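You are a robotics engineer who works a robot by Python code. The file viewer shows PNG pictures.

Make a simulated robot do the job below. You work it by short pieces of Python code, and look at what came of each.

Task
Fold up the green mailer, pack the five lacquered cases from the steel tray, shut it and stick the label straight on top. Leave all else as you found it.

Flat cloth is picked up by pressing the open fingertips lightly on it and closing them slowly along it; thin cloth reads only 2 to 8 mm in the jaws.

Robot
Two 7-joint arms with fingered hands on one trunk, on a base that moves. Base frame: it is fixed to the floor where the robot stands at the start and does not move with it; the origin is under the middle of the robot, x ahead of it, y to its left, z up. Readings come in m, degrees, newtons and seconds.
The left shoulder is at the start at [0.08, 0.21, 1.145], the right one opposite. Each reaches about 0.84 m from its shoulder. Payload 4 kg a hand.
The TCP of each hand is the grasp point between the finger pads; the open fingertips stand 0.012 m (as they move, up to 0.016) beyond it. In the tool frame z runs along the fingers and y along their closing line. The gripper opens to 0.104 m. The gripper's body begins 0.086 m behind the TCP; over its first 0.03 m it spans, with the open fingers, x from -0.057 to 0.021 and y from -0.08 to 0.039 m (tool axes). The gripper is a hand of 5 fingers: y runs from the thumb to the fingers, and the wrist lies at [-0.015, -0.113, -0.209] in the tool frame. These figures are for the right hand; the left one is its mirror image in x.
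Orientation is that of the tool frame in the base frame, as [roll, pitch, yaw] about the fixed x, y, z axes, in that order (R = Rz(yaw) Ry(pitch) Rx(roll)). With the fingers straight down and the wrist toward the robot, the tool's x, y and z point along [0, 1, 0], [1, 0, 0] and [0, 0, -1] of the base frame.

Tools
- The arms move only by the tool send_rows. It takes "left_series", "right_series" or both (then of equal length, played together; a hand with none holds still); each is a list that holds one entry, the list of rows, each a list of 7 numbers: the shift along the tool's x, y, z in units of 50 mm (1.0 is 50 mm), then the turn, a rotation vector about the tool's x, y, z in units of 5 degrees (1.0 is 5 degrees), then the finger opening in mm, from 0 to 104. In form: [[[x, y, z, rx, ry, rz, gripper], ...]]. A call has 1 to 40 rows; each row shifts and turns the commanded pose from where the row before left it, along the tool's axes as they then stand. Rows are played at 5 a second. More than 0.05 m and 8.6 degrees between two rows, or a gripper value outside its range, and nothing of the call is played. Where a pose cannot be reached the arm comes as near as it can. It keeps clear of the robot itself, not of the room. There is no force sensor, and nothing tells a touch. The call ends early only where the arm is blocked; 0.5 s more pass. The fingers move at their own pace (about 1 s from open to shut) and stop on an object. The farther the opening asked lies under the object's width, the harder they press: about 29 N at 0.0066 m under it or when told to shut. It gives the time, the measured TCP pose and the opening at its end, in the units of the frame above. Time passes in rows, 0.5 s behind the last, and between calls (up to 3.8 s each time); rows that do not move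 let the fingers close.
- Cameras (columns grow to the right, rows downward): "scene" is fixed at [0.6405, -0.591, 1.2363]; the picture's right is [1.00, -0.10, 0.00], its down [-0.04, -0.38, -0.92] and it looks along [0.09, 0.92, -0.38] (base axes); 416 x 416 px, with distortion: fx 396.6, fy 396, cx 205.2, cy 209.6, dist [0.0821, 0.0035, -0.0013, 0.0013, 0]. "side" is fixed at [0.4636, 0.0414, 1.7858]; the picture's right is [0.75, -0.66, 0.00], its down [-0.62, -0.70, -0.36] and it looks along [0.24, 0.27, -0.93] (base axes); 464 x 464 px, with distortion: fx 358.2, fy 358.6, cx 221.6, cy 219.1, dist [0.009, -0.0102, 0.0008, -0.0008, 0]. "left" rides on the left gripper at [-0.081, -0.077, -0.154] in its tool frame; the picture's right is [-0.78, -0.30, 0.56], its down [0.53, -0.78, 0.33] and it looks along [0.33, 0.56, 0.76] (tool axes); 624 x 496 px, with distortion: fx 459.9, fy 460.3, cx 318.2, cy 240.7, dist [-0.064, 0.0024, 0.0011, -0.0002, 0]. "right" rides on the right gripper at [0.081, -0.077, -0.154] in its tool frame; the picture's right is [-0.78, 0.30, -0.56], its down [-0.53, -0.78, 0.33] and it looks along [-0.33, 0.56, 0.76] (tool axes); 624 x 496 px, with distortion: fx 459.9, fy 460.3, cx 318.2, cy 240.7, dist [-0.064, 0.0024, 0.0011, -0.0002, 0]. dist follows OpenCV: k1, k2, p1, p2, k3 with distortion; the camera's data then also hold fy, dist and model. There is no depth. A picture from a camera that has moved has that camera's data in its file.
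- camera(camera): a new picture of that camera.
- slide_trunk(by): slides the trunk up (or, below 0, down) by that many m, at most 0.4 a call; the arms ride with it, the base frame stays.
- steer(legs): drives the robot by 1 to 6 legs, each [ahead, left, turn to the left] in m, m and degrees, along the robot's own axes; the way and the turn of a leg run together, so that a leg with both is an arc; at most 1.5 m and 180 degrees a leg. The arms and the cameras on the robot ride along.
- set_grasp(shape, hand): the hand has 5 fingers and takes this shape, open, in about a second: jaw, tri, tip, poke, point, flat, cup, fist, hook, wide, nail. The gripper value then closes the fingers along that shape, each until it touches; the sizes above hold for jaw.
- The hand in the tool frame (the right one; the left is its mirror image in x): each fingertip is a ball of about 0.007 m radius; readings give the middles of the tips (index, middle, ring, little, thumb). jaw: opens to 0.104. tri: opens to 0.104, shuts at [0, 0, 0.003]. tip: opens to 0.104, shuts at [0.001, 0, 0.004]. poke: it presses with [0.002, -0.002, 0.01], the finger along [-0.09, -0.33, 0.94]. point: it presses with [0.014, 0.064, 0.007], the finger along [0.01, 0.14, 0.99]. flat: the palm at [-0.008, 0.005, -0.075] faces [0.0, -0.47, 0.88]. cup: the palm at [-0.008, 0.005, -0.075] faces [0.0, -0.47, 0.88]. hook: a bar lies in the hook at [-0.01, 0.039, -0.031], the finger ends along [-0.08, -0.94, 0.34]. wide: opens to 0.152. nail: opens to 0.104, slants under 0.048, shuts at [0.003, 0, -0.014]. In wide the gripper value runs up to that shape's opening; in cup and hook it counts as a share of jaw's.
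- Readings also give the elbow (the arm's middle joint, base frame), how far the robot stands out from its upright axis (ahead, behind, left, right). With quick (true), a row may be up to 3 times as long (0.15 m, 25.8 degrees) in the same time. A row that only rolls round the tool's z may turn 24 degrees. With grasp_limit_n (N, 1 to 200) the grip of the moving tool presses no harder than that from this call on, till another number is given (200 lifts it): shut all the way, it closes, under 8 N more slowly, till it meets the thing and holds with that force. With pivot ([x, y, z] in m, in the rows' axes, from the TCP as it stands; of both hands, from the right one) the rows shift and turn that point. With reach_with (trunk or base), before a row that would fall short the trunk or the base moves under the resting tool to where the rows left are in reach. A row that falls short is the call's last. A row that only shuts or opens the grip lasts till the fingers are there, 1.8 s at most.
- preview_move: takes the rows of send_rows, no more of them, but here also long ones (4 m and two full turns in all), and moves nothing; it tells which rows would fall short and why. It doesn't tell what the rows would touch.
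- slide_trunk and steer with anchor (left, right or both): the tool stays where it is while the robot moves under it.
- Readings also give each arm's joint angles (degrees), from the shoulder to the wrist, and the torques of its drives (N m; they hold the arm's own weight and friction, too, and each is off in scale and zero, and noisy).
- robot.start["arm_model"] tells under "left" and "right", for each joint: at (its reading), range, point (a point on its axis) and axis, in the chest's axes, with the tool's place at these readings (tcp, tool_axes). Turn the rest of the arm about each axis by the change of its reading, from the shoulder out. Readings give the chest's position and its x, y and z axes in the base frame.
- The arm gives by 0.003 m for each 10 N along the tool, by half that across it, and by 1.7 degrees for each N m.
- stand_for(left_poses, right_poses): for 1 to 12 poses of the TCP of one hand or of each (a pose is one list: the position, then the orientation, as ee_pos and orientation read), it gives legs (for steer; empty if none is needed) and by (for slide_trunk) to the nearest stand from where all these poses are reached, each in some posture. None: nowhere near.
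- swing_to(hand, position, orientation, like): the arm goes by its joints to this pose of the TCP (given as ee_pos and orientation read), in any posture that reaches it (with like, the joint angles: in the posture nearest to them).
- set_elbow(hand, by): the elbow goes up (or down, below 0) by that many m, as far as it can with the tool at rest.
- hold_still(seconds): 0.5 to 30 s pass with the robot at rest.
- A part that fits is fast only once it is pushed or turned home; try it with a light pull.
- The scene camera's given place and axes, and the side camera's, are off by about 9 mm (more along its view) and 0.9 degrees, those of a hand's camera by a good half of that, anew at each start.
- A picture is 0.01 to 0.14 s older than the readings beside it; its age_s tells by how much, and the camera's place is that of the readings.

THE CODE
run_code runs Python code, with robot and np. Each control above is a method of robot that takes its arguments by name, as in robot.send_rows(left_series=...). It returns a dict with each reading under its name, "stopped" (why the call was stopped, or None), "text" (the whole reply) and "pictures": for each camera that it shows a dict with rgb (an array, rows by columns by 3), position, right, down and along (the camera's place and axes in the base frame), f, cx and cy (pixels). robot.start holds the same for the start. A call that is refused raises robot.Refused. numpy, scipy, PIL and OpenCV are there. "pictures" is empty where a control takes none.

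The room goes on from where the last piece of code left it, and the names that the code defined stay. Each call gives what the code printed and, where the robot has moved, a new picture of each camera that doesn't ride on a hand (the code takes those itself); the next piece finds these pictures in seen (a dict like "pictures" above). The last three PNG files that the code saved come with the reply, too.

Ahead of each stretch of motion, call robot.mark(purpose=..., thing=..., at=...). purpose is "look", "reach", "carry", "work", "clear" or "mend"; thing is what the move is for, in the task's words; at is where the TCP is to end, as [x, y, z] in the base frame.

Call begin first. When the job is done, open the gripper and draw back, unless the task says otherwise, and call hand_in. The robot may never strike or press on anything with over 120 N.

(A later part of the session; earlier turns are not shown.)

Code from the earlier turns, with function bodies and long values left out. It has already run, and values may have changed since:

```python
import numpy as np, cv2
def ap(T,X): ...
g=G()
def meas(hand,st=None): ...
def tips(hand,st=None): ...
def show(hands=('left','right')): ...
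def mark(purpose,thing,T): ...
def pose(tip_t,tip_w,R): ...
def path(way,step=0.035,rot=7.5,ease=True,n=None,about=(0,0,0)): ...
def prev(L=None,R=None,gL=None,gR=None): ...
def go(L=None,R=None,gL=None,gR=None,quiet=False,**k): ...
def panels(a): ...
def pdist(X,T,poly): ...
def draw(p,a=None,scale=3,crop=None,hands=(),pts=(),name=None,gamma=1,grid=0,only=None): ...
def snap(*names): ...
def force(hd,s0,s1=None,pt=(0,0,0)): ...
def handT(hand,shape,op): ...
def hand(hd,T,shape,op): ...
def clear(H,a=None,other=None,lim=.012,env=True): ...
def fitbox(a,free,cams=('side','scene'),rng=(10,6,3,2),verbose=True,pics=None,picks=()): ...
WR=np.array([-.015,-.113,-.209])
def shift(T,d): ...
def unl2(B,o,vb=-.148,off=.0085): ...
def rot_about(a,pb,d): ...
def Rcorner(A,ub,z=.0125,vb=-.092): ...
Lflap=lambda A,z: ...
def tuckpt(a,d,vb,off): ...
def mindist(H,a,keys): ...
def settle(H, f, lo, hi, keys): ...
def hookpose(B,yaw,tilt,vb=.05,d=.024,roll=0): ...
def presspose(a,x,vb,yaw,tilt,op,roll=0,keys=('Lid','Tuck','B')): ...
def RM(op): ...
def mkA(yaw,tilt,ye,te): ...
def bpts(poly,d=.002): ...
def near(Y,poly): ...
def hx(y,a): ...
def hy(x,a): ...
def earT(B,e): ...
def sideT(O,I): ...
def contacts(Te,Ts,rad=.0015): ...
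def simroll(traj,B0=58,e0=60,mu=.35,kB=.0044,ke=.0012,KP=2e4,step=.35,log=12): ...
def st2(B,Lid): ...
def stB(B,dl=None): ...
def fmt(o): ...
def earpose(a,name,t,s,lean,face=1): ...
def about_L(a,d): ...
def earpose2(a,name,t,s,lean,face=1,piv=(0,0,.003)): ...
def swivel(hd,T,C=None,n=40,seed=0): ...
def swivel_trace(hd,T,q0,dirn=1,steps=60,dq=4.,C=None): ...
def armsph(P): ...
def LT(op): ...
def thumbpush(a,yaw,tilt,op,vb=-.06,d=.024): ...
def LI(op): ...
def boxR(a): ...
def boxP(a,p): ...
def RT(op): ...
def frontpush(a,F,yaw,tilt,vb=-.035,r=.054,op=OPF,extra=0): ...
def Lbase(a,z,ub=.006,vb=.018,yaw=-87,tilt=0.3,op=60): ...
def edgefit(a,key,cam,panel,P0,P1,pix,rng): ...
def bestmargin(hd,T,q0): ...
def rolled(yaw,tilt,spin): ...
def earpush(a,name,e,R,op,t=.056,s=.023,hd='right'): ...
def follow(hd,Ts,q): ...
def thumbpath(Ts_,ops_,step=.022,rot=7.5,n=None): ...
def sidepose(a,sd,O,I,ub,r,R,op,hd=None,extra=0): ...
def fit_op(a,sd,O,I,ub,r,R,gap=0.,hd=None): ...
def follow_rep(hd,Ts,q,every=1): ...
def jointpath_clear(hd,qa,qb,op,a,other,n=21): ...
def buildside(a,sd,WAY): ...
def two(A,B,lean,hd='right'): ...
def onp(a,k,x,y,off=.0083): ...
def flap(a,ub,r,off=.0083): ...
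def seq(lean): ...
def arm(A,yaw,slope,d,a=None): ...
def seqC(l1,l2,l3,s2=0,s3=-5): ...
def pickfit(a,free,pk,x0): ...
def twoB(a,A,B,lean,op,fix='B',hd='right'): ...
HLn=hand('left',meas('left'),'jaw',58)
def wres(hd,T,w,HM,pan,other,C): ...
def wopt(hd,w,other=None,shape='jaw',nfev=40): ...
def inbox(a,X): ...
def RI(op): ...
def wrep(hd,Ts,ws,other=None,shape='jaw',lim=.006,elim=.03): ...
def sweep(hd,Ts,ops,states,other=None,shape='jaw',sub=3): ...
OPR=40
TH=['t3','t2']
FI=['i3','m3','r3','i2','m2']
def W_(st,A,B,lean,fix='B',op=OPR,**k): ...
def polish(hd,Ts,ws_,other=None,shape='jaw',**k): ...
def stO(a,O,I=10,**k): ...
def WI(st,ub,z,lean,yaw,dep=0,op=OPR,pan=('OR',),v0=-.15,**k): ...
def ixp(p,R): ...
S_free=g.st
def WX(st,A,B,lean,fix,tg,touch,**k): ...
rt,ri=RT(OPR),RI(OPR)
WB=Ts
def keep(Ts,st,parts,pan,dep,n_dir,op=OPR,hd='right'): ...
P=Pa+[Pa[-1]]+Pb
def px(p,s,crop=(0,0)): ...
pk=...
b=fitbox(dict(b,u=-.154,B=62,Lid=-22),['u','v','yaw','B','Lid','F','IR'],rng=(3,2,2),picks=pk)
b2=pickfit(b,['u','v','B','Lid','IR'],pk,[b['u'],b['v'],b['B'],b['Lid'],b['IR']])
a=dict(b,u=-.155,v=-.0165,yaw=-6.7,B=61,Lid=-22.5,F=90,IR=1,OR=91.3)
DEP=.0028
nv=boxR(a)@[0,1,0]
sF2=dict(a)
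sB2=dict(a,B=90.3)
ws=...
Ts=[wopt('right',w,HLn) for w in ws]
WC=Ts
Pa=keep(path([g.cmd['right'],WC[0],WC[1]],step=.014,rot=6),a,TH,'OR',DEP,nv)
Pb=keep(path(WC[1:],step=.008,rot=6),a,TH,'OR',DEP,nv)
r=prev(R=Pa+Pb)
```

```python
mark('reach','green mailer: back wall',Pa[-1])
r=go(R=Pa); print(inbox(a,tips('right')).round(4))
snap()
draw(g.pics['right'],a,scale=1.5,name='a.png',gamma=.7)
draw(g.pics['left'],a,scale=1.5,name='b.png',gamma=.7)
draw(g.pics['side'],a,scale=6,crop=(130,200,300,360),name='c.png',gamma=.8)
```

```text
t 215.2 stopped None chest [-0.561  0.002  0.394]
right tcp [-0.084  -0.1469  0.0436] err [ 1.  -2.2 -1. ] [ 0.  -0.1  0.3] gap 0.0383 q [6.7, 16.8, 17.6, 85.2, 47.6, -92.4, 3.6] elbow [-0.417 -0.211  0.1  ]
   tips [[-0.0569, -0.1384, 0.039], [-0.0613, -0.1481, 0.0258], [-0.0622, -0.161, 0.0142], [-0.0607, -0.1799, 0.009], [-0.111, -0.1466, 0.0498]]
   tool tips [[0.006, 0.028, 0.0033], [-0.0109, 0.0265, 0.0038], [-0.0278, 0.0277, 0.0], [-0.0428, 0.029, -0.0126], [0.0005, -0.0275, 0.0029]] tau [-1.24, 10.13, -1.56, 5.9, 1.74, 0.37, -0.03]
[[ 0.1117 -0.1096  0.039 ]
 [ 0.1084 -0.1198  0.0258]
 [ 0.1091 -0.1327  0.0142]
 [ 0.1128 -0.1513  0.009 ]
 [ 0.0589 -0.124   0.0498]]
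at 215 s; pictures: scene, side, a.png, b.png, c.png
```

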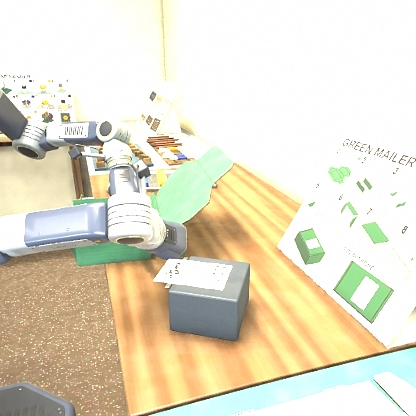

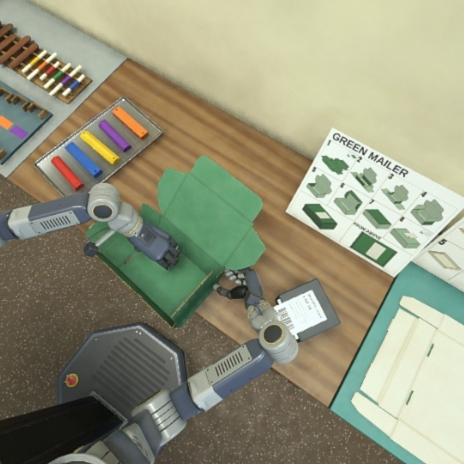

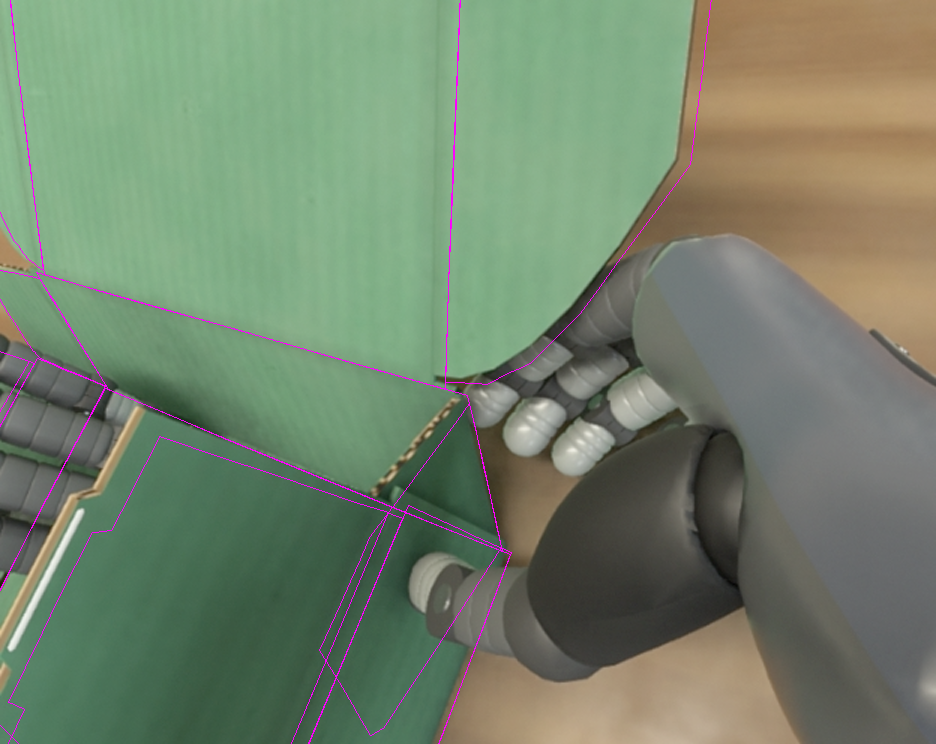

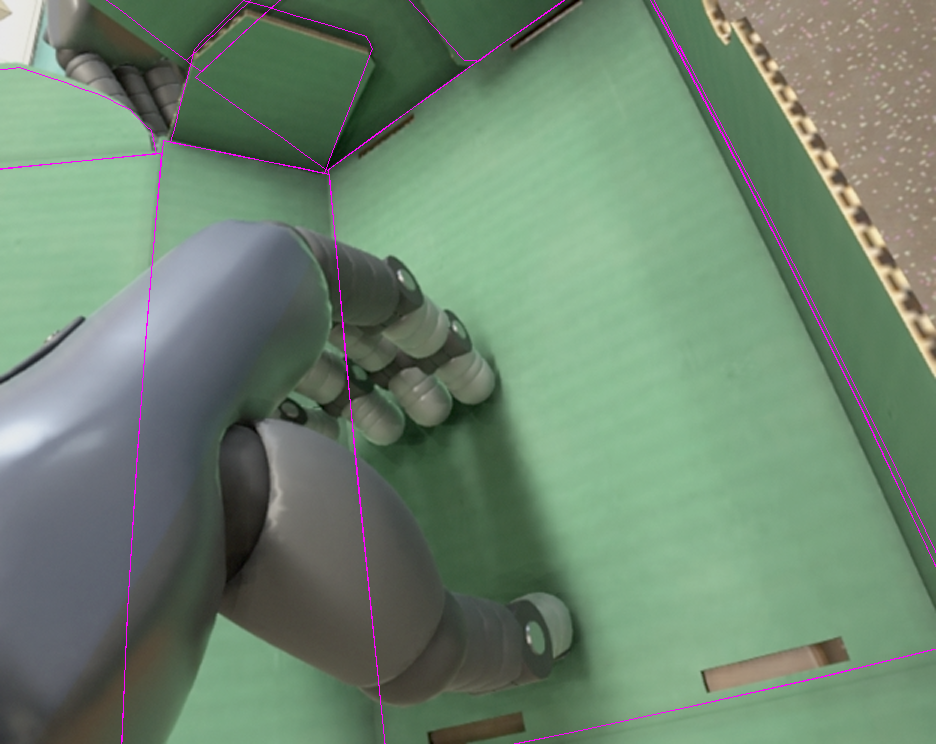

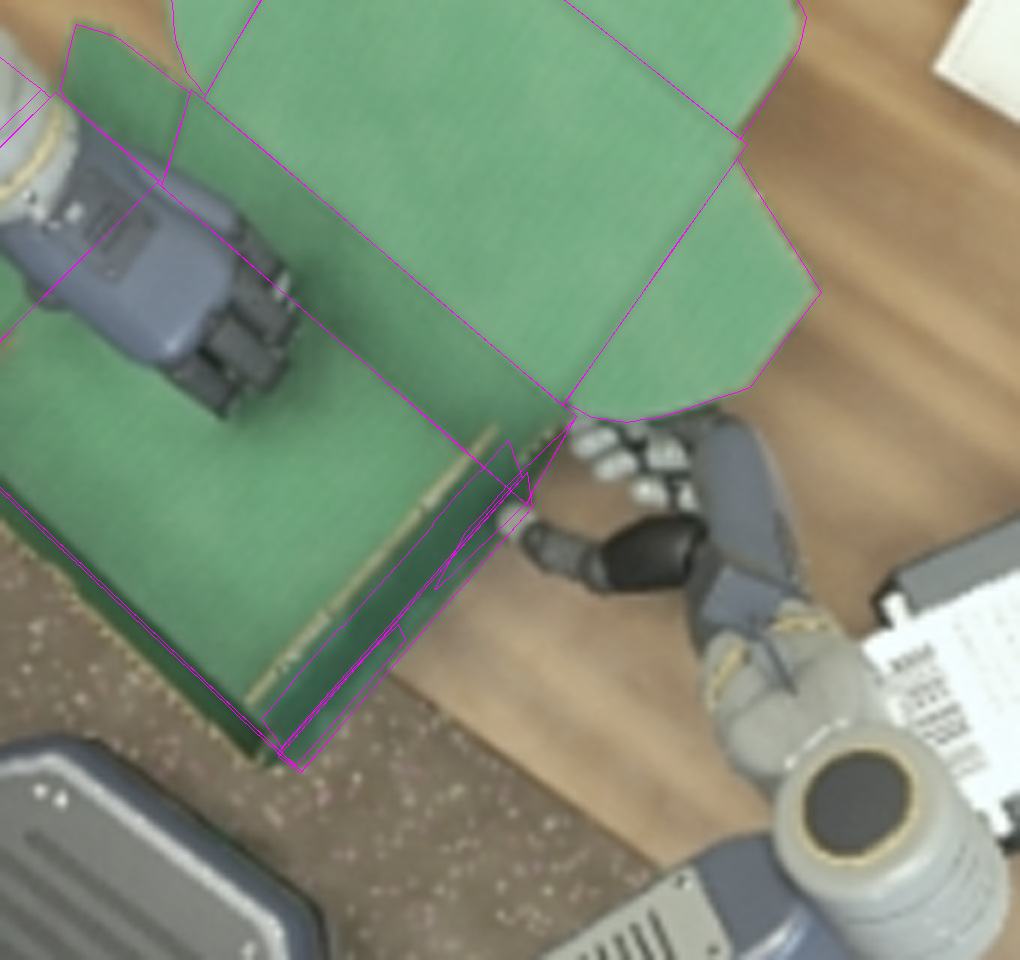

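```python
b=fitbox(dict(a,F=82,OR=94),['F','OR','IR'],rng=(4,3,2))
mark('work','green mailer: back wall upright',Pb[-1])
r=go(R=Pb); print(inbox(a,tips('right')).round(4)); print(force('right',S_free)); show(('left',))
snap()
b=fitbox(dict(b,B=88,Lid=-22),['u','v','yaw','B','Lid','F'],rng=(10,6,3,2))
draw(g.pics['right'],b,scale=1.5,name='a.png',gamma=.7)
draw(g.pics['left'],b,scale=1.5,name='b.png',gamma=.7)
draw(g.pics['side'],b,scale=6,crop=(130,200,300,360),name='c.png',gamma=.8)
```

```text
fit {'F': (83.5, 0.2), 'OR': (87.8, 0.8), 'IR': (1.0, 15.0)} [('side', 290, 1.0), ('scene', 97, 1.5)]
t 216.9 stopped None chest [-0.561  0.002  0.394]
right tcp [-0.1124 -0.1421  0.0505] err [ 0.8 -2.6  0.1] [-0.   0.4  0.3] gap 0.0387 q [7.0, 10.2, 18.6, 90.8, 55.1, -90.9, -5.9] elbow [-0.447 -0.202  0.097]
   tips [[-0.0861, -0.1307, 0.0502], [-0.0873, -0.1419, 0.0367], [-0.0898, -0.1541, 0.0253], [-0.0857, -0.1729, 0.0199], [-0.1363, -0.1453, 0.0508]]
   tool tips [[0.0063, 0.0276, 0.0045], [-0.0112, 0.0261, 0.0034], [-0.0275, 0.0231, 0.0005], [-0.0428, 0.0249, -0.0122], [-0.0016, -0.024, 0.0016]] tau [-1.28, 8.45, -1.63, 5.53, 1.81, -0.02, -0.18]
[[ 0.0818 -0.1054  0.0502]
 [ 0.0818 -0.1167  0.0367]
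 [ 0.0809 -0.1291  0.0253]
 [ 0.0871 -0.1472  0.0199]
 [ 0.0336 -0.1258  0.0508]]
(array([0.6, 4.7, 2.5]), array([-1.27,  8.5 , -2.13, -0.18,  0.76, -0.28,  0.  ]))
t 216.9 stopped None chest [-0.561  0.002  0.394]
left tcp [-0.1321  0.0369  0.0146] err [ 0.6 -1.9 14.8] [ 0.4 -0.3  0. ] gap 0.0588 q [40.0, 44.7, -80.2, 88.6, 71.2, -70.2, -49.3] elbow [-0.331  0.361  0.178]
   tips [[-0.1355, 0.0023, 0.0112], [-0.1198, 0.0012, 0.0115], [-0.1036, 0.001, 0.015], [-0.0886, -0.0016, 0.0268], [-0.1334, 0.0763, 0.0113]]
   tool tips [[-0.0047, 0.0344, 0.0033], [0.011, 0.0361, 0.0031], [0.0272, 0.0369, -0.0003], [0.0421, 0.04, -0.012], [0.0001, -0.0394, 0.0034]] tau [-1.16, 3.2, -3.36, -2.87, -1.57, -1.01, -0.29]
fit {'u': (-153.5, 0.4), 'v': (-16.0, 0.2), 'yaw': (-6.9, 0.1), 'B': (89.4, 0.5), 'Lid': (-22.4, 0.6), 'F': (81.8, 0.4)} [('side', 251, 0.51), ('scene', 159, 1.0)]
at 217 s; pictures: scene, side, a.png, b.png, c.png
```

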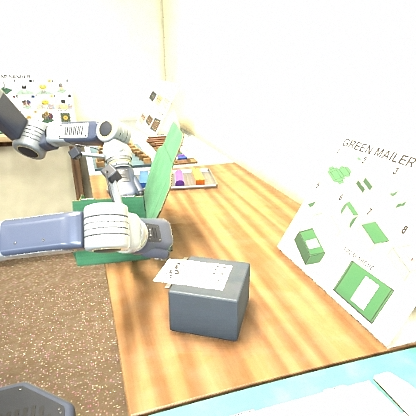

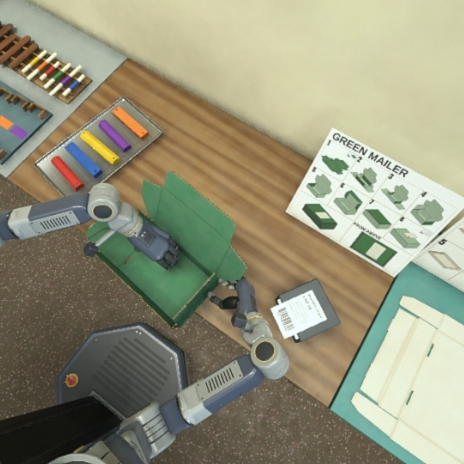

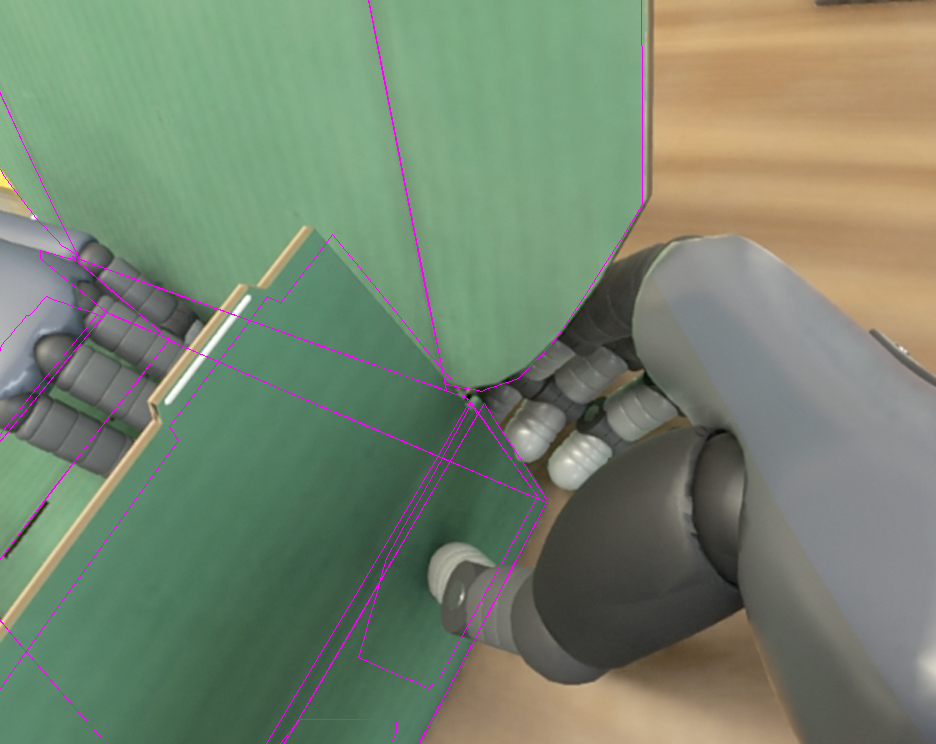

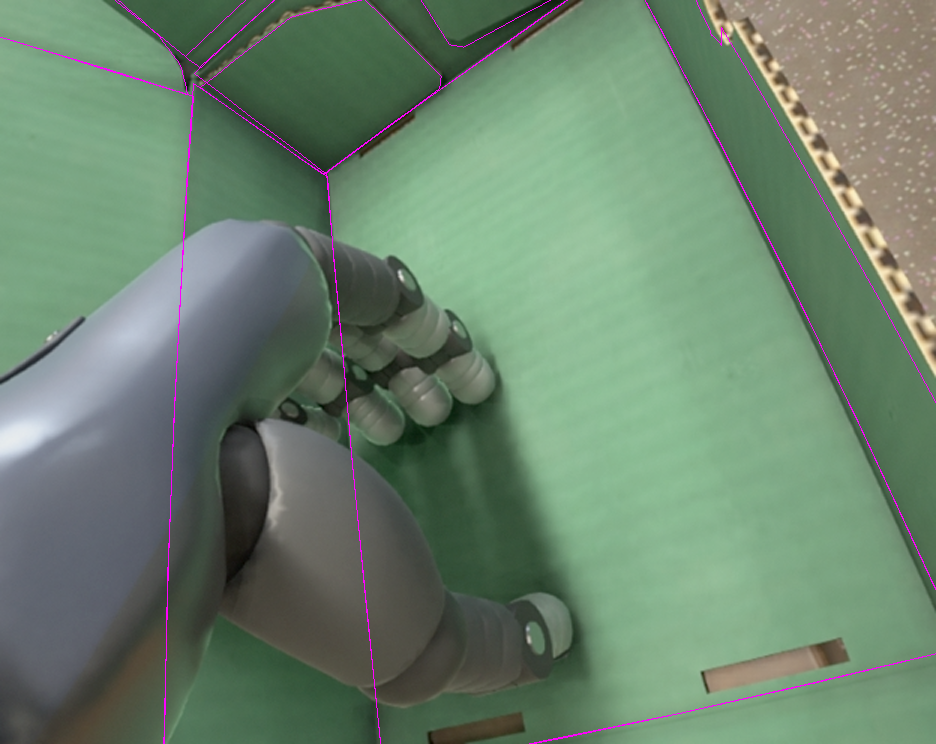

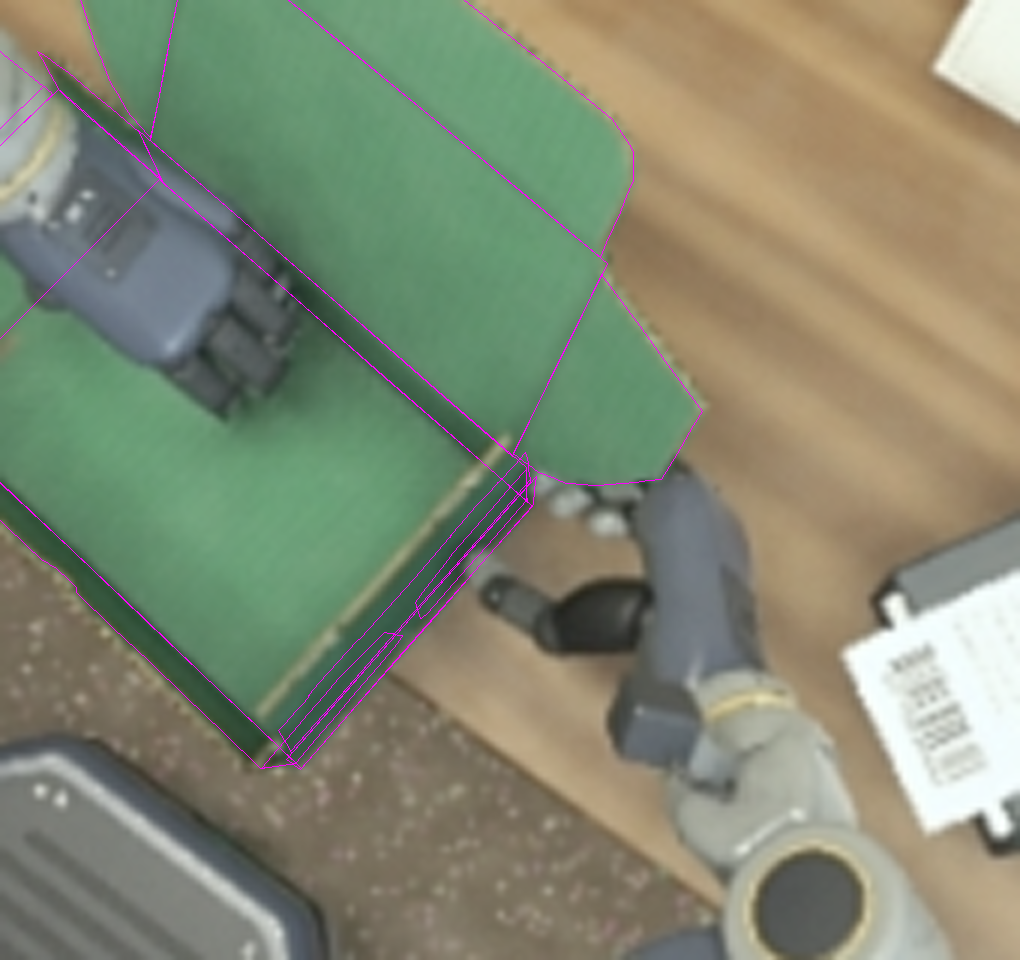

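```python
a=dict(b,u=-.154,v=-.0163,yaw=-6.8,B=89,Lid=-22.4,F=82,OR=91.3,IR=2); A25=dict(a)
print(clear(hand('right',g.cmd['right'],'jaw',40),a,lim=.01))
DEP=.003; nv=boxR(a)@[0,1,0]
FA=['i3','m3','r3','i2','m2','r2']
def WR_(I,A,B,lean,touchI=True,**k):
    st=dict(a,IR=I,B=86); T=two(boxP(st,A),boxP(st,B),lean)[0]; T=pose(rt,boxP(st,A),T[:3,:3])
    d=dict(a=st,op=OPR,T=T,tg=[(rt,A,[.5,0,1]),(ri,B,[.15,.05,.3])],touch=[(TH,'OR',DEP)]+([(FA,'IR',.001)] if touchI else []),may=[(TH,['MR','IR']),(FA,['MR'])],skip=('eFR','eBR'),me=.02,wR=.1,wp=0,m={'OR':.001},mb=.005); d.update(k); return d
ws=[WR_(2,[.026,-.122,.053],[.081,-.130,.052],55,False,may=[(TH,['MR'])],m={'OR':.001,'B':.001}),
    WR_(2,[.008,-.122,.057],[.058,-.130,.074],52,False),
    WR_(14,[.002,-.122,.059],[.044,-.121,.091],45),
    WR_(45,[0,-.122,.060],[.030,-.102,.098],32),
    WR_(66,[-.002,-.122,.060],[.014,-.086,.096],18),
    WR_(84,[-.004,-.122,.058],[-.002,-.075,.085],6),
    WR_(102,[-.006,-.122,.053],[-.012,-.070,.070],0),
    WR_(120,[-.006,-.122,.046],[-.012,-.068,.054],0),
    WR_(135,[-.006,-.122,.040],[-.012,-.068,.041],0)]
Ts=[wopt('right',w,HLn) for w in ws]
wrep('right',Ts,ws,HLn); WT=Ts; wsT=ws
for T in Ts: print(ap(T,WR).round(3),T[:3,2].round(2))
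P=path([g.cmd['right']]+WT,step=.012)
follow_rep('right',P,g.st['right_joint angles'],2)
r=prev(R=P)
```

```text
{'B': ('i3', -3.9), 'eBR': ('m3', -2.3), 'OR': ('t3', -2.5), 'DR': ('palm', 8.4)}
0 (-27, -9, 54) th [  26 -122   53] ix [  81 -130   52] {'eBR': ('t3', -1.2), 'OR': ('t3', -3.0)}
1 (-3, 23, 51) th [   8 -122   57] ix [  60 -131   74] {'eBR': ('t3', -1.2), 'OR': ('t3', -3.0), 'MR': ('t3', 5.5)}
2 (21, 43, 38) th [   2 -122   59] ix [  46 -118   91] {'eBR': ('t3', 1.5), 'OR': ('t3', -3.0), 'MR': ('t3', 4.2), 'IR': ('i3', -1.0)}
3 (47, 49, 26) th [   0 -122   60] ix [  32 -100   99] {'eBR': ('t3', 3.3), 'OR': ('t3', -3.0), 'MR': ('t3', 3.2), 'IR': ('i3', -1.0)}
4 (66, 44, 16) th [  -2 -122   60] ix [ 14 -85  97] {'eFR': ('t3', 4.3), 'eBR': ('t3', 4.8), 'OR': ('t3', -3.0), 'MR': ('t3', 3.2), 'IR': ('m3', -1.0)}
5 (77, 32, 5) th [  -4 -122   58] ix [ -2 -75  86] {'eFR': ('t3', 2.5), 'OR': ('t3', -3.0), 'MR': ('t3', 4.6), 'IR': ('m3', -1.0)}
6 (84, 21, 0) th [  -6 -123   53] ix [-12 -71  72] {'eFR': ('t3', 0.6), 'OR': ('t3', -3.0), 'IR': ('m3', -1.0)}
7 (83, 11, 0) th [  -6 -123   46] ix [-12 -69  56] {'eFR': ('t3', 0.2), 'OR': ('t3', -3.0), 'IR': ('i3', -1.1)}
8 (82, 1, 4) th [  -6 -123   40] ix [-11 -68  40] {'eFR': ('t3', -0.1), 'OR': ('t3', -3.0), 'MR': ('t2', 4.3), 'IR': ('m3', -0.9)}
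[-0.274 -0.286  0.17 ] [ 0.23  0.79 -0.57]
[-0.329 -0.264  0.146] [ 0.43  0.7  -0.58]
[-0.334 -0.278  0.126] [ 0.48  0.66 -0.58]
[-0.283 -0.326  0.12 ] [ 0.31  0.75 -0.59]
[-0.22  -0.343  0.147] [ 0.11  0.71 -0.7 ]
[-0.186 -0.323  0.191] [ 0.04  0.53 -0.85]
[-0.177 -0.293  0.22 ] [ 0.04  0.36 -0.93]
[-0.173 -0.264  0.237] [ 0.02  0.2  -0.98]
[-0.157 -0.228  0.249] [-0.07  0.02 -1.  ]
0 [  6.   8.  19.  93.  55. -87.  -4.] 0.0 28 [-0.46 -0.21  0.09]
2 [  3.  -1.  20. 102.  54. -75.   4.] 0.0 40 [-0.51 -0.2   0.09]
4 [  1. -12.  16. 110.  50. -58.  14.] 0.0 37 [-0.56 -0.2   0.1 ]
6 [  0. -22.  13. 113.  60. -40.  -4.] 0.0 34 [-0.62 -0.2   0.12]
8 [ -3. -25.  16. 112.  79. -37. -31.] 0.0 35 [-0.63 -0.21  0.13]
10 [ -3. -23.  19. 108.  92. -45. -52.] 0.0 39 [-0.62 -0.21  0.13]
12 [ -6. -16.  27. 102.  93. -63. -60.] 0.0 45 [-0.58 -0.21  0.11]
14 [ -9.  -7.  35.  97.  89. -80. -64.] 0.0 35 [-0.54 -0.21  0.1 ]
16 [-10.   3.  39.  93.  80. -96. -68.] 0.0 19 [-0.49 -0.2   0.09]
18 [  -4.    9.   31.   94.   72. -105.  -72.] 0.0 10 [-0.46 -0.2   0.09]
20 [   6.   11.   15.   96.   65. -108.  -76.] 0.0 7 [-0.44 -0.21  0.1 ]
22 [   8.   13.    4.  100.   55. -109.  -75.] 0.0 6 [-0.44 -0.21  0.1 ]
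24 [  10.   15.   -6.  100.   45. -109.  -68.] 0.0 6 [-0.42 -0.22  0.1 ]
preview: every row is in reach
right fingertips at the last pose, as now bent (base frame): [[0.494, 0.229, 0.861], [0.511, 0.228, 0.859], [0.528, 0.227, 0.862], [0.544, 0.231, 0.873], [0.506, 0.18, 0.862]]
at 217 s; pictures: scene, side
```

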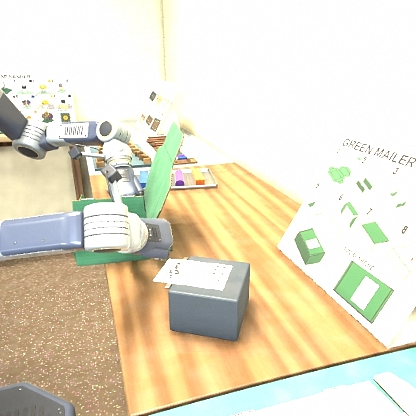

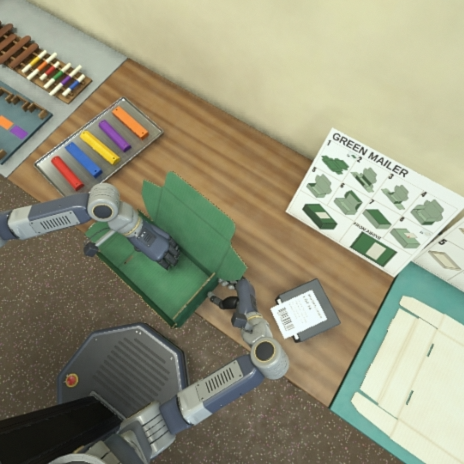

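```python
ws=[WR_(2,[.024,-.122,.053],[.079,-.129,.054],55,False,may=[(TH,['MR'])],m={'OR':.001,'B':.001}),
    WR_(2,[.010,-.122,.057],[.060,-.129,.074],52,False),
    WR_(14,[.006,-.122,.059],[.048,-.121,.091],44),
    WR_(45,[.003,-.122,.060],[.033,-.102,.098],24),
    WR_(66,[0,-.122,.060],[.016,-.086,.096],6),
    WR_(84,[-.002,-.122,.057],[0,-.075,.085],-7),
    WR_(102,[-.004,-.122,.050],[-.008,-.070,.070],-13),
    WR_(120,[-.004,-.122,.040],[-.010,-.068,.054],-15),
    WR_(135,[-.004,-.122,.032],[-.010,-.068,.041],-15)]
Ts=[wopt('right',w,HLn) for w in ws]
wrep('right',Ts,ws,HLn); WT=Ts; wsT=ws
P=keep(path([g.cmd['right']]+WT[:7],step=.011,rot=7.8,about=ri),a,TH,'OR',DEP,nv)
def Iof(T,st,op=OPR,hd='right',sd='R',parts=FA):
    HM=handT(hd,'jaw',op); k=np.isin(HM[2],parts); X=ap(T,HM[0][k]); best=None
    for I in np.arange(185,-1,-1.):
        s_=dict(st); s_['I'+sd]=I
        if (pdist(X,*panels(s_)['I'+sd])-HM[1][k]).min()<0: return I
    return 0
for T in P: print((inbox(a,ap(T,rt))*1e3).round(1),(inbox(a,ap(T,ri))*1e3).round(1),Iof(T,a))
sweep('right',P,40,[dict(a,IR=Iof(T,a)) for T in P],HLn)
follow_rep('right',P+path(WT[6:],step=.01),g.st['right_joint angles'],3)
r=prev(R=P); Proll=P
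```

```text
0 (-23, -6, 55) th [  24 -122   53] ix [  79 -129   54] {'eBR': ('t3', -1.2), 'OR': ('t3', -3.0)}
1 (-2, 23, 51) th [  10 -122   57] ix [  62 -130   74] {'eBR': ('t3', -1.3), 'OR': ('t3', -3.0), 'MR': ('t3', 5.5)}
2 (20, 43, 37) th [   6 -122   59] ix [  50 -118   91] {'eBR': ('t3', -0.4), 'OR': ('t3', -3.0), 'MR': ('t3', 4.2), 'IR': ('i3', -1.0)}
3 (40, 47, 21) th [   3 -122   60] ix [  35 -100   99] {'eBR': ('t3', 1.3), 'OR': ('t3', -3.0), 'MR': ('t3', 3.2), 'IR': ('i3', -1.0)}
4 (59, 41, 8) th [   0 -122   60] ix [ 16 -83  95] {'eBR': ('t3', 3.3), 'OR': ('t3', -3.0), 'MR': ('t3', 3.2), 'IR': ('i3', -1.0)}
5 (72, 32, -3) th [  -2 -122   57] ix [  0 -75  85] {'eFR': ('t3', 4.0), 'eBR': ('t3', 4.3), 'OR': ('t3', -3.0), 'MR': ('t3', 5.4), 'IR': ('i3', -1.0)}
6 (77, 26, -9) th [  -4 -123   50] ix [ -8 -72  72] {'eFR': ('t3', 1.7), 'eBR': ('t3', 5.7), 'OR': ('t3', -3.0), 'IR': ('i3', -1.1)}
7 (78, 21, -12) th [  -4 -123   40] ix [ -9 -70  57] {'eFR': ('t3', 0.9), 'eBR': ('t3', 5.3), 'OR': ('t3', -3.1), 'IR': ('i3', -1.1)}
8 (82, 11, -14) th [  -4 -123   32] ix [-11 -69  39] {'eFR': ('t3', 0.6), 'eBR': ('t3', 4.9), 'OR': ('t3', -2.9), 'IR': ('i3', -0.9)}
[  27.1 -122.3   51.5] [  80.  -106.2   50.4] 0
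[  26.2 -122.2   51.3] [  80.6 -111.9   50.8] 0
[  25.3 -122.2   51.7] [  80.5 -119.    51.8] 0
[  24.3 -122.1   52.6] [  79.5 -126.3   53.3] 0
[  21.5 -122.1   51.9] [  76.1 -129.4   57. ] 0
[  14.4 -122.    54.8] [  67.9 -129.7   66.5] 0
[   9.4 -121.9   57.1] [  61.1 -129.2   75.3] 0
[   7.2 -121.9   58.4] [  57.  -125.4   82.3] 0
[   6.2 -121.9   59.2] [  53.3 -121.4   88.4] 9.0
[   5.3 -122.    59.1] [  49.1 -116.6   92.5] 21.0
[   4.  -122.    59.8] [  44.6 -110.6   95.7] 33.0
[   3.2 -122.1   60.3] [  39.8 -104.8   98.1] 40.0
[   2.7 -122.1   59.9] [ 34.7 -99.3  99. ] 47.0
[   1.6 -122.2   60. ] [ 29.3 -93.6  98.5] 54.0
[   0.7 -122.2   59.9] [ 23.5 -88.4  97.4] 61.0
[ 1.000e-01 -1.223e+02  5.990e+01] [ 17.5 -83.9  95.8] 66.0
[  -0.7 -122.3   59.8] [ 11.1 -79.8  93.3] 72.0
[  -1.7 -122.4   58.5] [  4.4 -76.5  88.8] 79.0
[  -2.5 -122.4   56.2] [ -1.7 -74.   82.8] 88.0
[  -3.5 -122.5   52.5] [ -5.8 -72.5  76. ] 97.0
[  -4.  -122.6   50. ] [ -7.9 -71.9  71.8] 103.0
{'B': ('i3', -3.4, 0), 'eBR': ('i3', -2.8, 2), 'OR': ('t3', -3.0, 0), 'table': ('l3', 12.8, 0), 'MR': ('i3', 2.9, 7), 'DR': ('i2', 4.7, 5), 'IR': ('i3', -0.6, 19), 'eFR': ('t3', 1.7, 20)}
0 [  5.   7.  19.  93.  55. -87.  -4.] 0.0 28 [-0.46 -0.2   0.09]
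3 [  1.  -9.  18. 107.  52. -63.  10.] 0.0 40 [-0.55 -0.2   0.1 ]
6 [ -0. -23.  14. 113.  66. -39. -12.] 0.0 34 [-0.62 -0.2   0.13]
9 [ -2. -24.  17. 109.  89. -42. -51.] 0.0 38 [-0.62 -0.21  0.13]
12 [ -5. -16.  26. 104.  90. -63. -66.] 0.0 43 [-0.58 -0.21  0.11]
15 [-10.  -3.  35. 101.  80. -86. -72.] 0.0 29 [-0.52 -0.2   0.1 ]
18 [ -10.    4.   33.  102.   67. -100.  -82.] 0.0 15 [-0.48 -0.2   0.09]
21 [ -11.    3.   30.  105.   62. -100.  -86.] 0.0 15 [-0.48 -0.2   0.09]
24 [-14.   3.  26. 108.  50. -98. -87.] 0.0 17 [-0.49 -0.2   0.09]
preview: every row is in reach
right fingertips at the last pose, as now bent (base frame): [[0.498, 0.225, 0.893], [0.514, 0.223, 0.895], [0.531, 0.219, 0.9], [0.544, 0.216, 0.914], [0.508, 0.18, 0.875]]
at 217 s; pictures: scene, side
```

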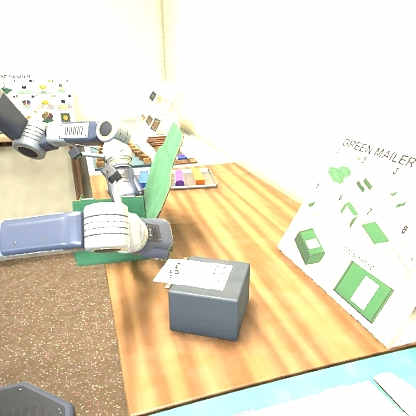

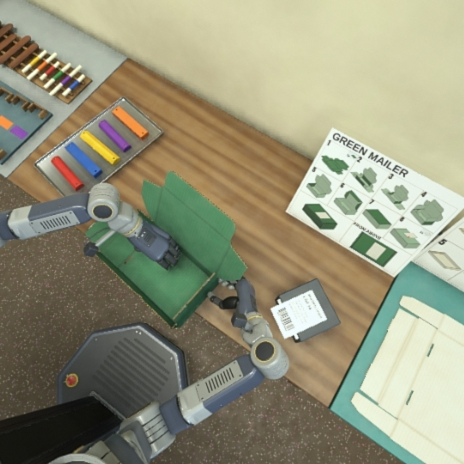

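```python
DEP=.0042
P=keep(Proll,a,TH,'OR',DEP,nv); nu=boxR(a)@[1,0,0]
for i,d in enumerate([0,.002,.0035,.004,.003,.001]): P[i]=shift(P[i],nu*d)
Proll2=P
mark('work','green mailer: roll the right inner wall over',P[-1])
r=go(R=P[:9]); print(inbox(a,tips('right')).round(4)); print(force('right',S_free)); show(('left',))
snap()
b=fitbox(dict(a,IR=8),['u','v','yaw','B','Lid','F'],rng=(8,5,3,2))
draw(g.pics['right'],b,scale=1.5,name='a.png',gamma=.7)
draw(g.pics['left'],b,scale=1.5,name='b.png',gamma=.7)
draw(g.pics['side'],b,scale=6,crop=(130,200,300,360),name='c.png',gamma=.8)
```

```text
t 219.3 stopped None chest [-0.562  0.001  0.394]
right tcp [-0.1368 -0.1506  0.0742] err [ 2.4 -6.7  0.2] [-0.6 -0.4 -0.5] gap 0.0417 q [0.9, -24.1, 14.7, 110.7, 82.7, -39.8, -40.2] elbow [-0.623 -0.199  0.129]
   tips [[-0.1123, -0.1483, 0.0889], [-0.1099, -0.1612, 0.0774], [-0.1076, -0.1763, 0.0697], [-0.1074, -0.1957, 0.0676], [-0.1599, -0.1435, 0.0582]]
   tool tips [[0.0063, 0.0276, 0.0045], [-0.0112, 0.0266, 0.004], [-0.0277, 0.0278, -0.0003], [-0.0433, 0.0306, -0.0116], [-0.0005, -0.0288, 0.0031]] tau [-2.39, 1.42, -3.38, 6.49, 1.42, -1.36, 0.02]
[[ 0.057  -0.1261  0.0889]
 [ 0.061  -0.1387  0.0774]
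 [ 0.0651 -0.1534  0.0697]
 [ 0.0675 -0.1726  0.0676]
 [ 0.0092 -0.127   0.0582]]
(array([0.9, 8.8, 0.4]), array([-2.38,  1.47, -3.88,  0.78,  0.37, -1.62,  0.2 ]))
t 219.3 stopped None chest [-0.562  0.001  0.394]
left tcp [-0.1322  0.0368  0.0145] err [ 0.5 -2.  14.7] [ 0.4 -0.3  0. ] gap 0.0588 q [40.0, 44.6, -80.2, 88.5, 71.2, -70.2, -49.4] elbow [-0.331  0.361  0.178]
   tips [[-0.1357, 0.0023, 0.0111], [-0.1199, 0.0011, 0.0114], [-0.1037, 0.0009, 0.0149], [-0.0888, -0.0017, 0.0267], [-0.1335, 0.0762, 0.0112]]
   tool tips [[-0.0047, 0.0344, 0.0033], [0.011, 0.0361, 0.0031], [0.0272, 0.0369, -0.0003], [0.0421, 0.04, -0.012], [0.0001, -0.0394, 0.0034]] tau [-1.03, 2.9, -3.49, -2.53, -1.58, -0.89, -0.26]
fit {'u': (-153.1, 0.2), 'v': (-16.3, 0.2), 'yaw': (-6.9, 0.1), 'B': (89.2, 0.3), 'Lid': (-21.9, 0.5), 'F': (81.3, 0.3)} [('side', 249, 0.51), ('scene', 244, 1.01)]
at 219 s; pictures: scene, side, a.png, b.png, c.png
```

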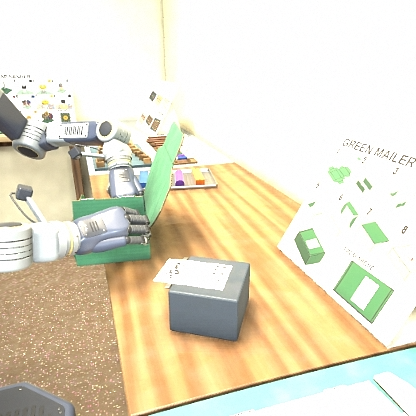

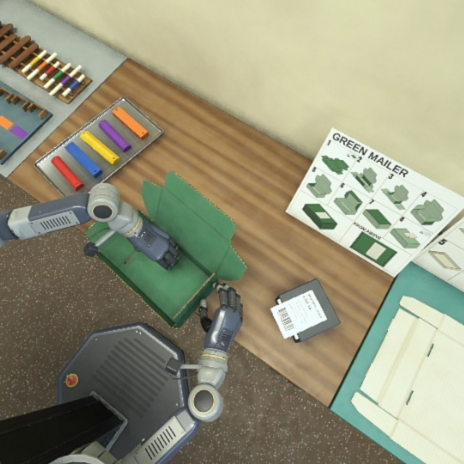

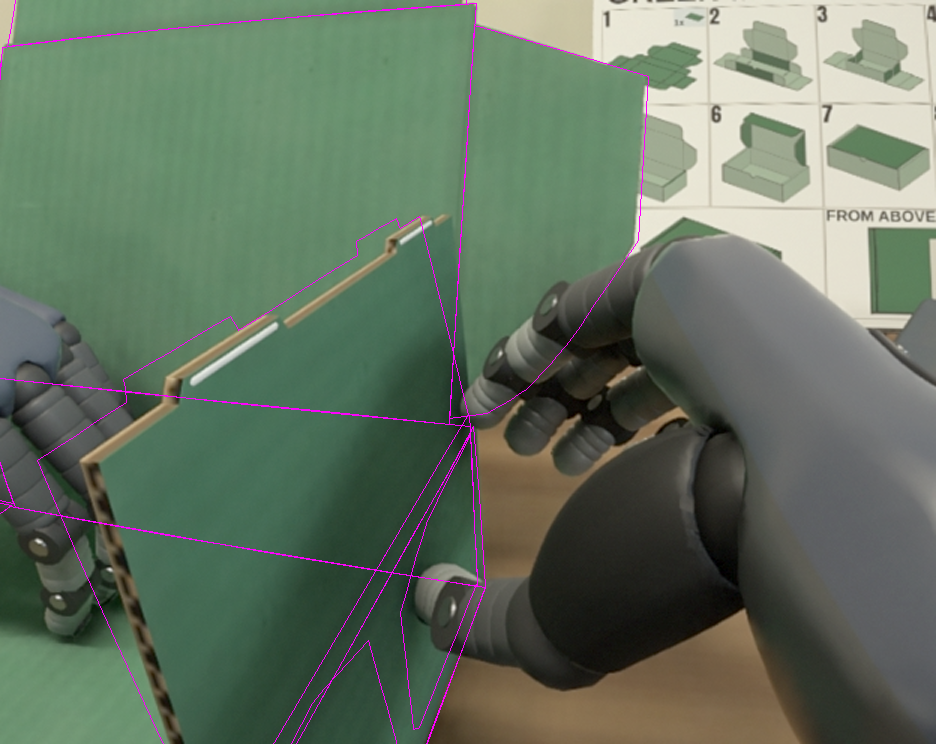

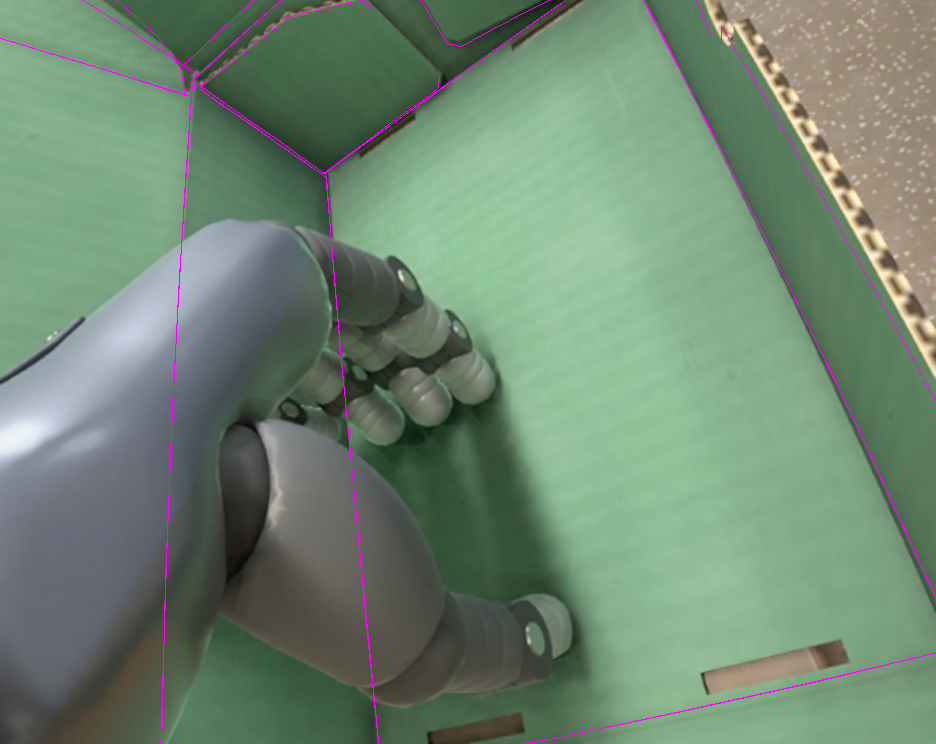

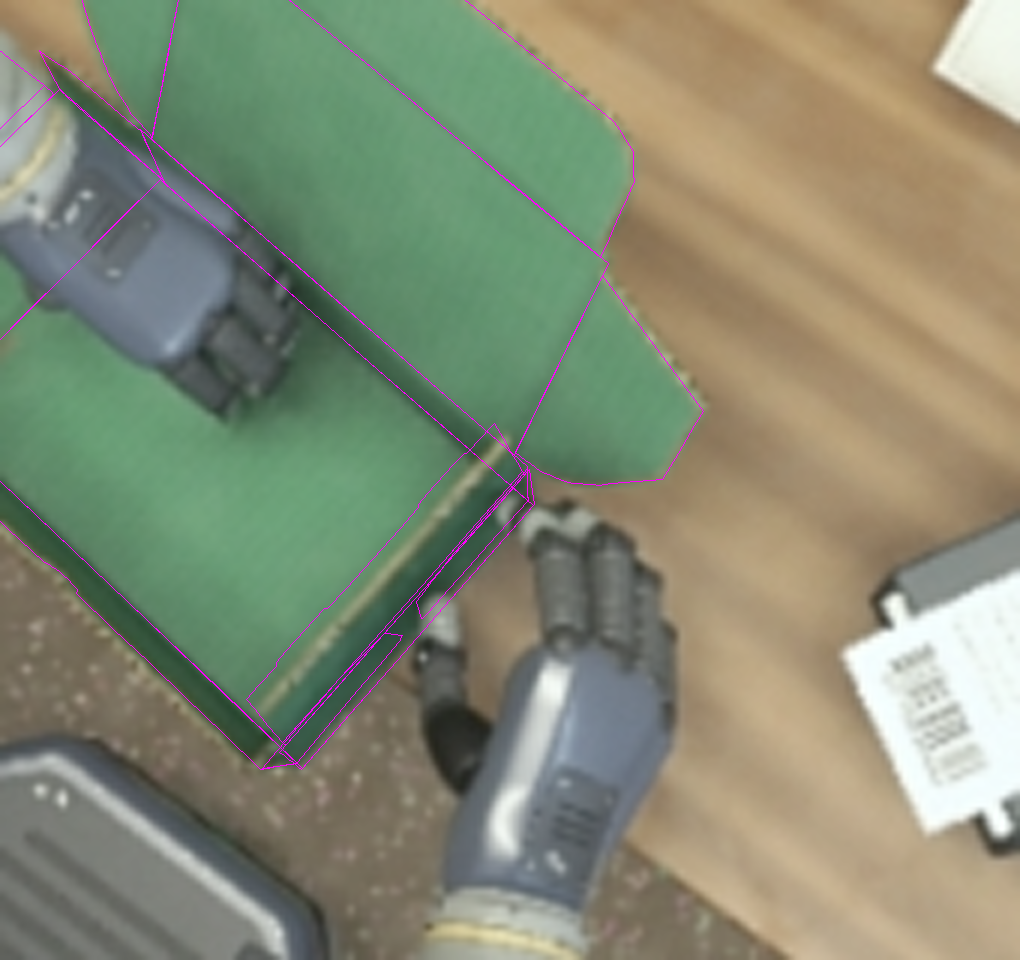

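```python
r=go(R=Proll2[9:]); print(inbox(a,tips('right')).round(4)); print(force('right',S_free))
snap()
b=fitbox(dict(b,IR=Iof(meas('right'),a)),['u','v','yaw','B','Lid','F'],rng=(8,5,3,2)); print(b['IR'])
draw(g.pics['right'],b,scale=1.5,name='a.png',gamma=.7)
draw(g.pics['left'],None,scale=1.5,name='b.png',gamma=.7)
draw(g.pics['side'],b,scale=6,crop=(130,200,300,360),name='c.png',gamma=.8)
```

```text
t 222.1 stopped None chest [-0.561  0.002  0.394]
right tcp [-0.1677 -0.1148  0.0662] err [ 1.5 -2.3  1.6] [-0.  -0.5 -0.4] gap 0.0404 q [-5.6, 3.6, 26.5, 104.8, 63.9, -100.4, -85.8] elbow [-0.481 -0.197  0.095]
   tips [[-0.1687, -0.087, 0.0732], [-0.1522, -0.0922, 0.0762], [-0.1373, -0.0967, 0.0833], [-0.1249, -0.1023, 0.0972], [-0.171, -0.1388, 0.0507]]
   tool tips [[0.0063, 0.0276, 0.0045], [-0.0112, 0.0266, 0.004], [-0.0277, 0.0278, -0.0003], [-0.0433, 0.0306, -0.0116], [0.0002, -0.0285, 0.0034]] tau [-1.59, 3.78, -1.75, 3.73, 0.43, -0.33, -0.17]
[[-0.0062 -0.072   0.0732]
 [ 0.0108 -0.0752  0.0762]
 [ 0.0261 -0.0779  0.0833]
 [ 0.0391 -0.082   0.0972]
 [-0.0024 -0.1236  0.0507]]
(array([ 0. ,  5.7, -6.2]), array([-1.58,  3.83, -2.25, -1.98, -0.62, -0.59,  0.01]))
fit {'u': (-152.6, 0.2), 'v': (-17.1, 0.2), 'yaw': (-6.9, 0.1), 'B': (90.3, 0.3), 'Lid': (-23.2, 0.4), 'F': (83.6, 0.3)} [('side', 244, 0.74), ('scene', 284, 1.17)]
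101.0
at 222 s; pictures: scene, side, a.png, b.png, c.png
```

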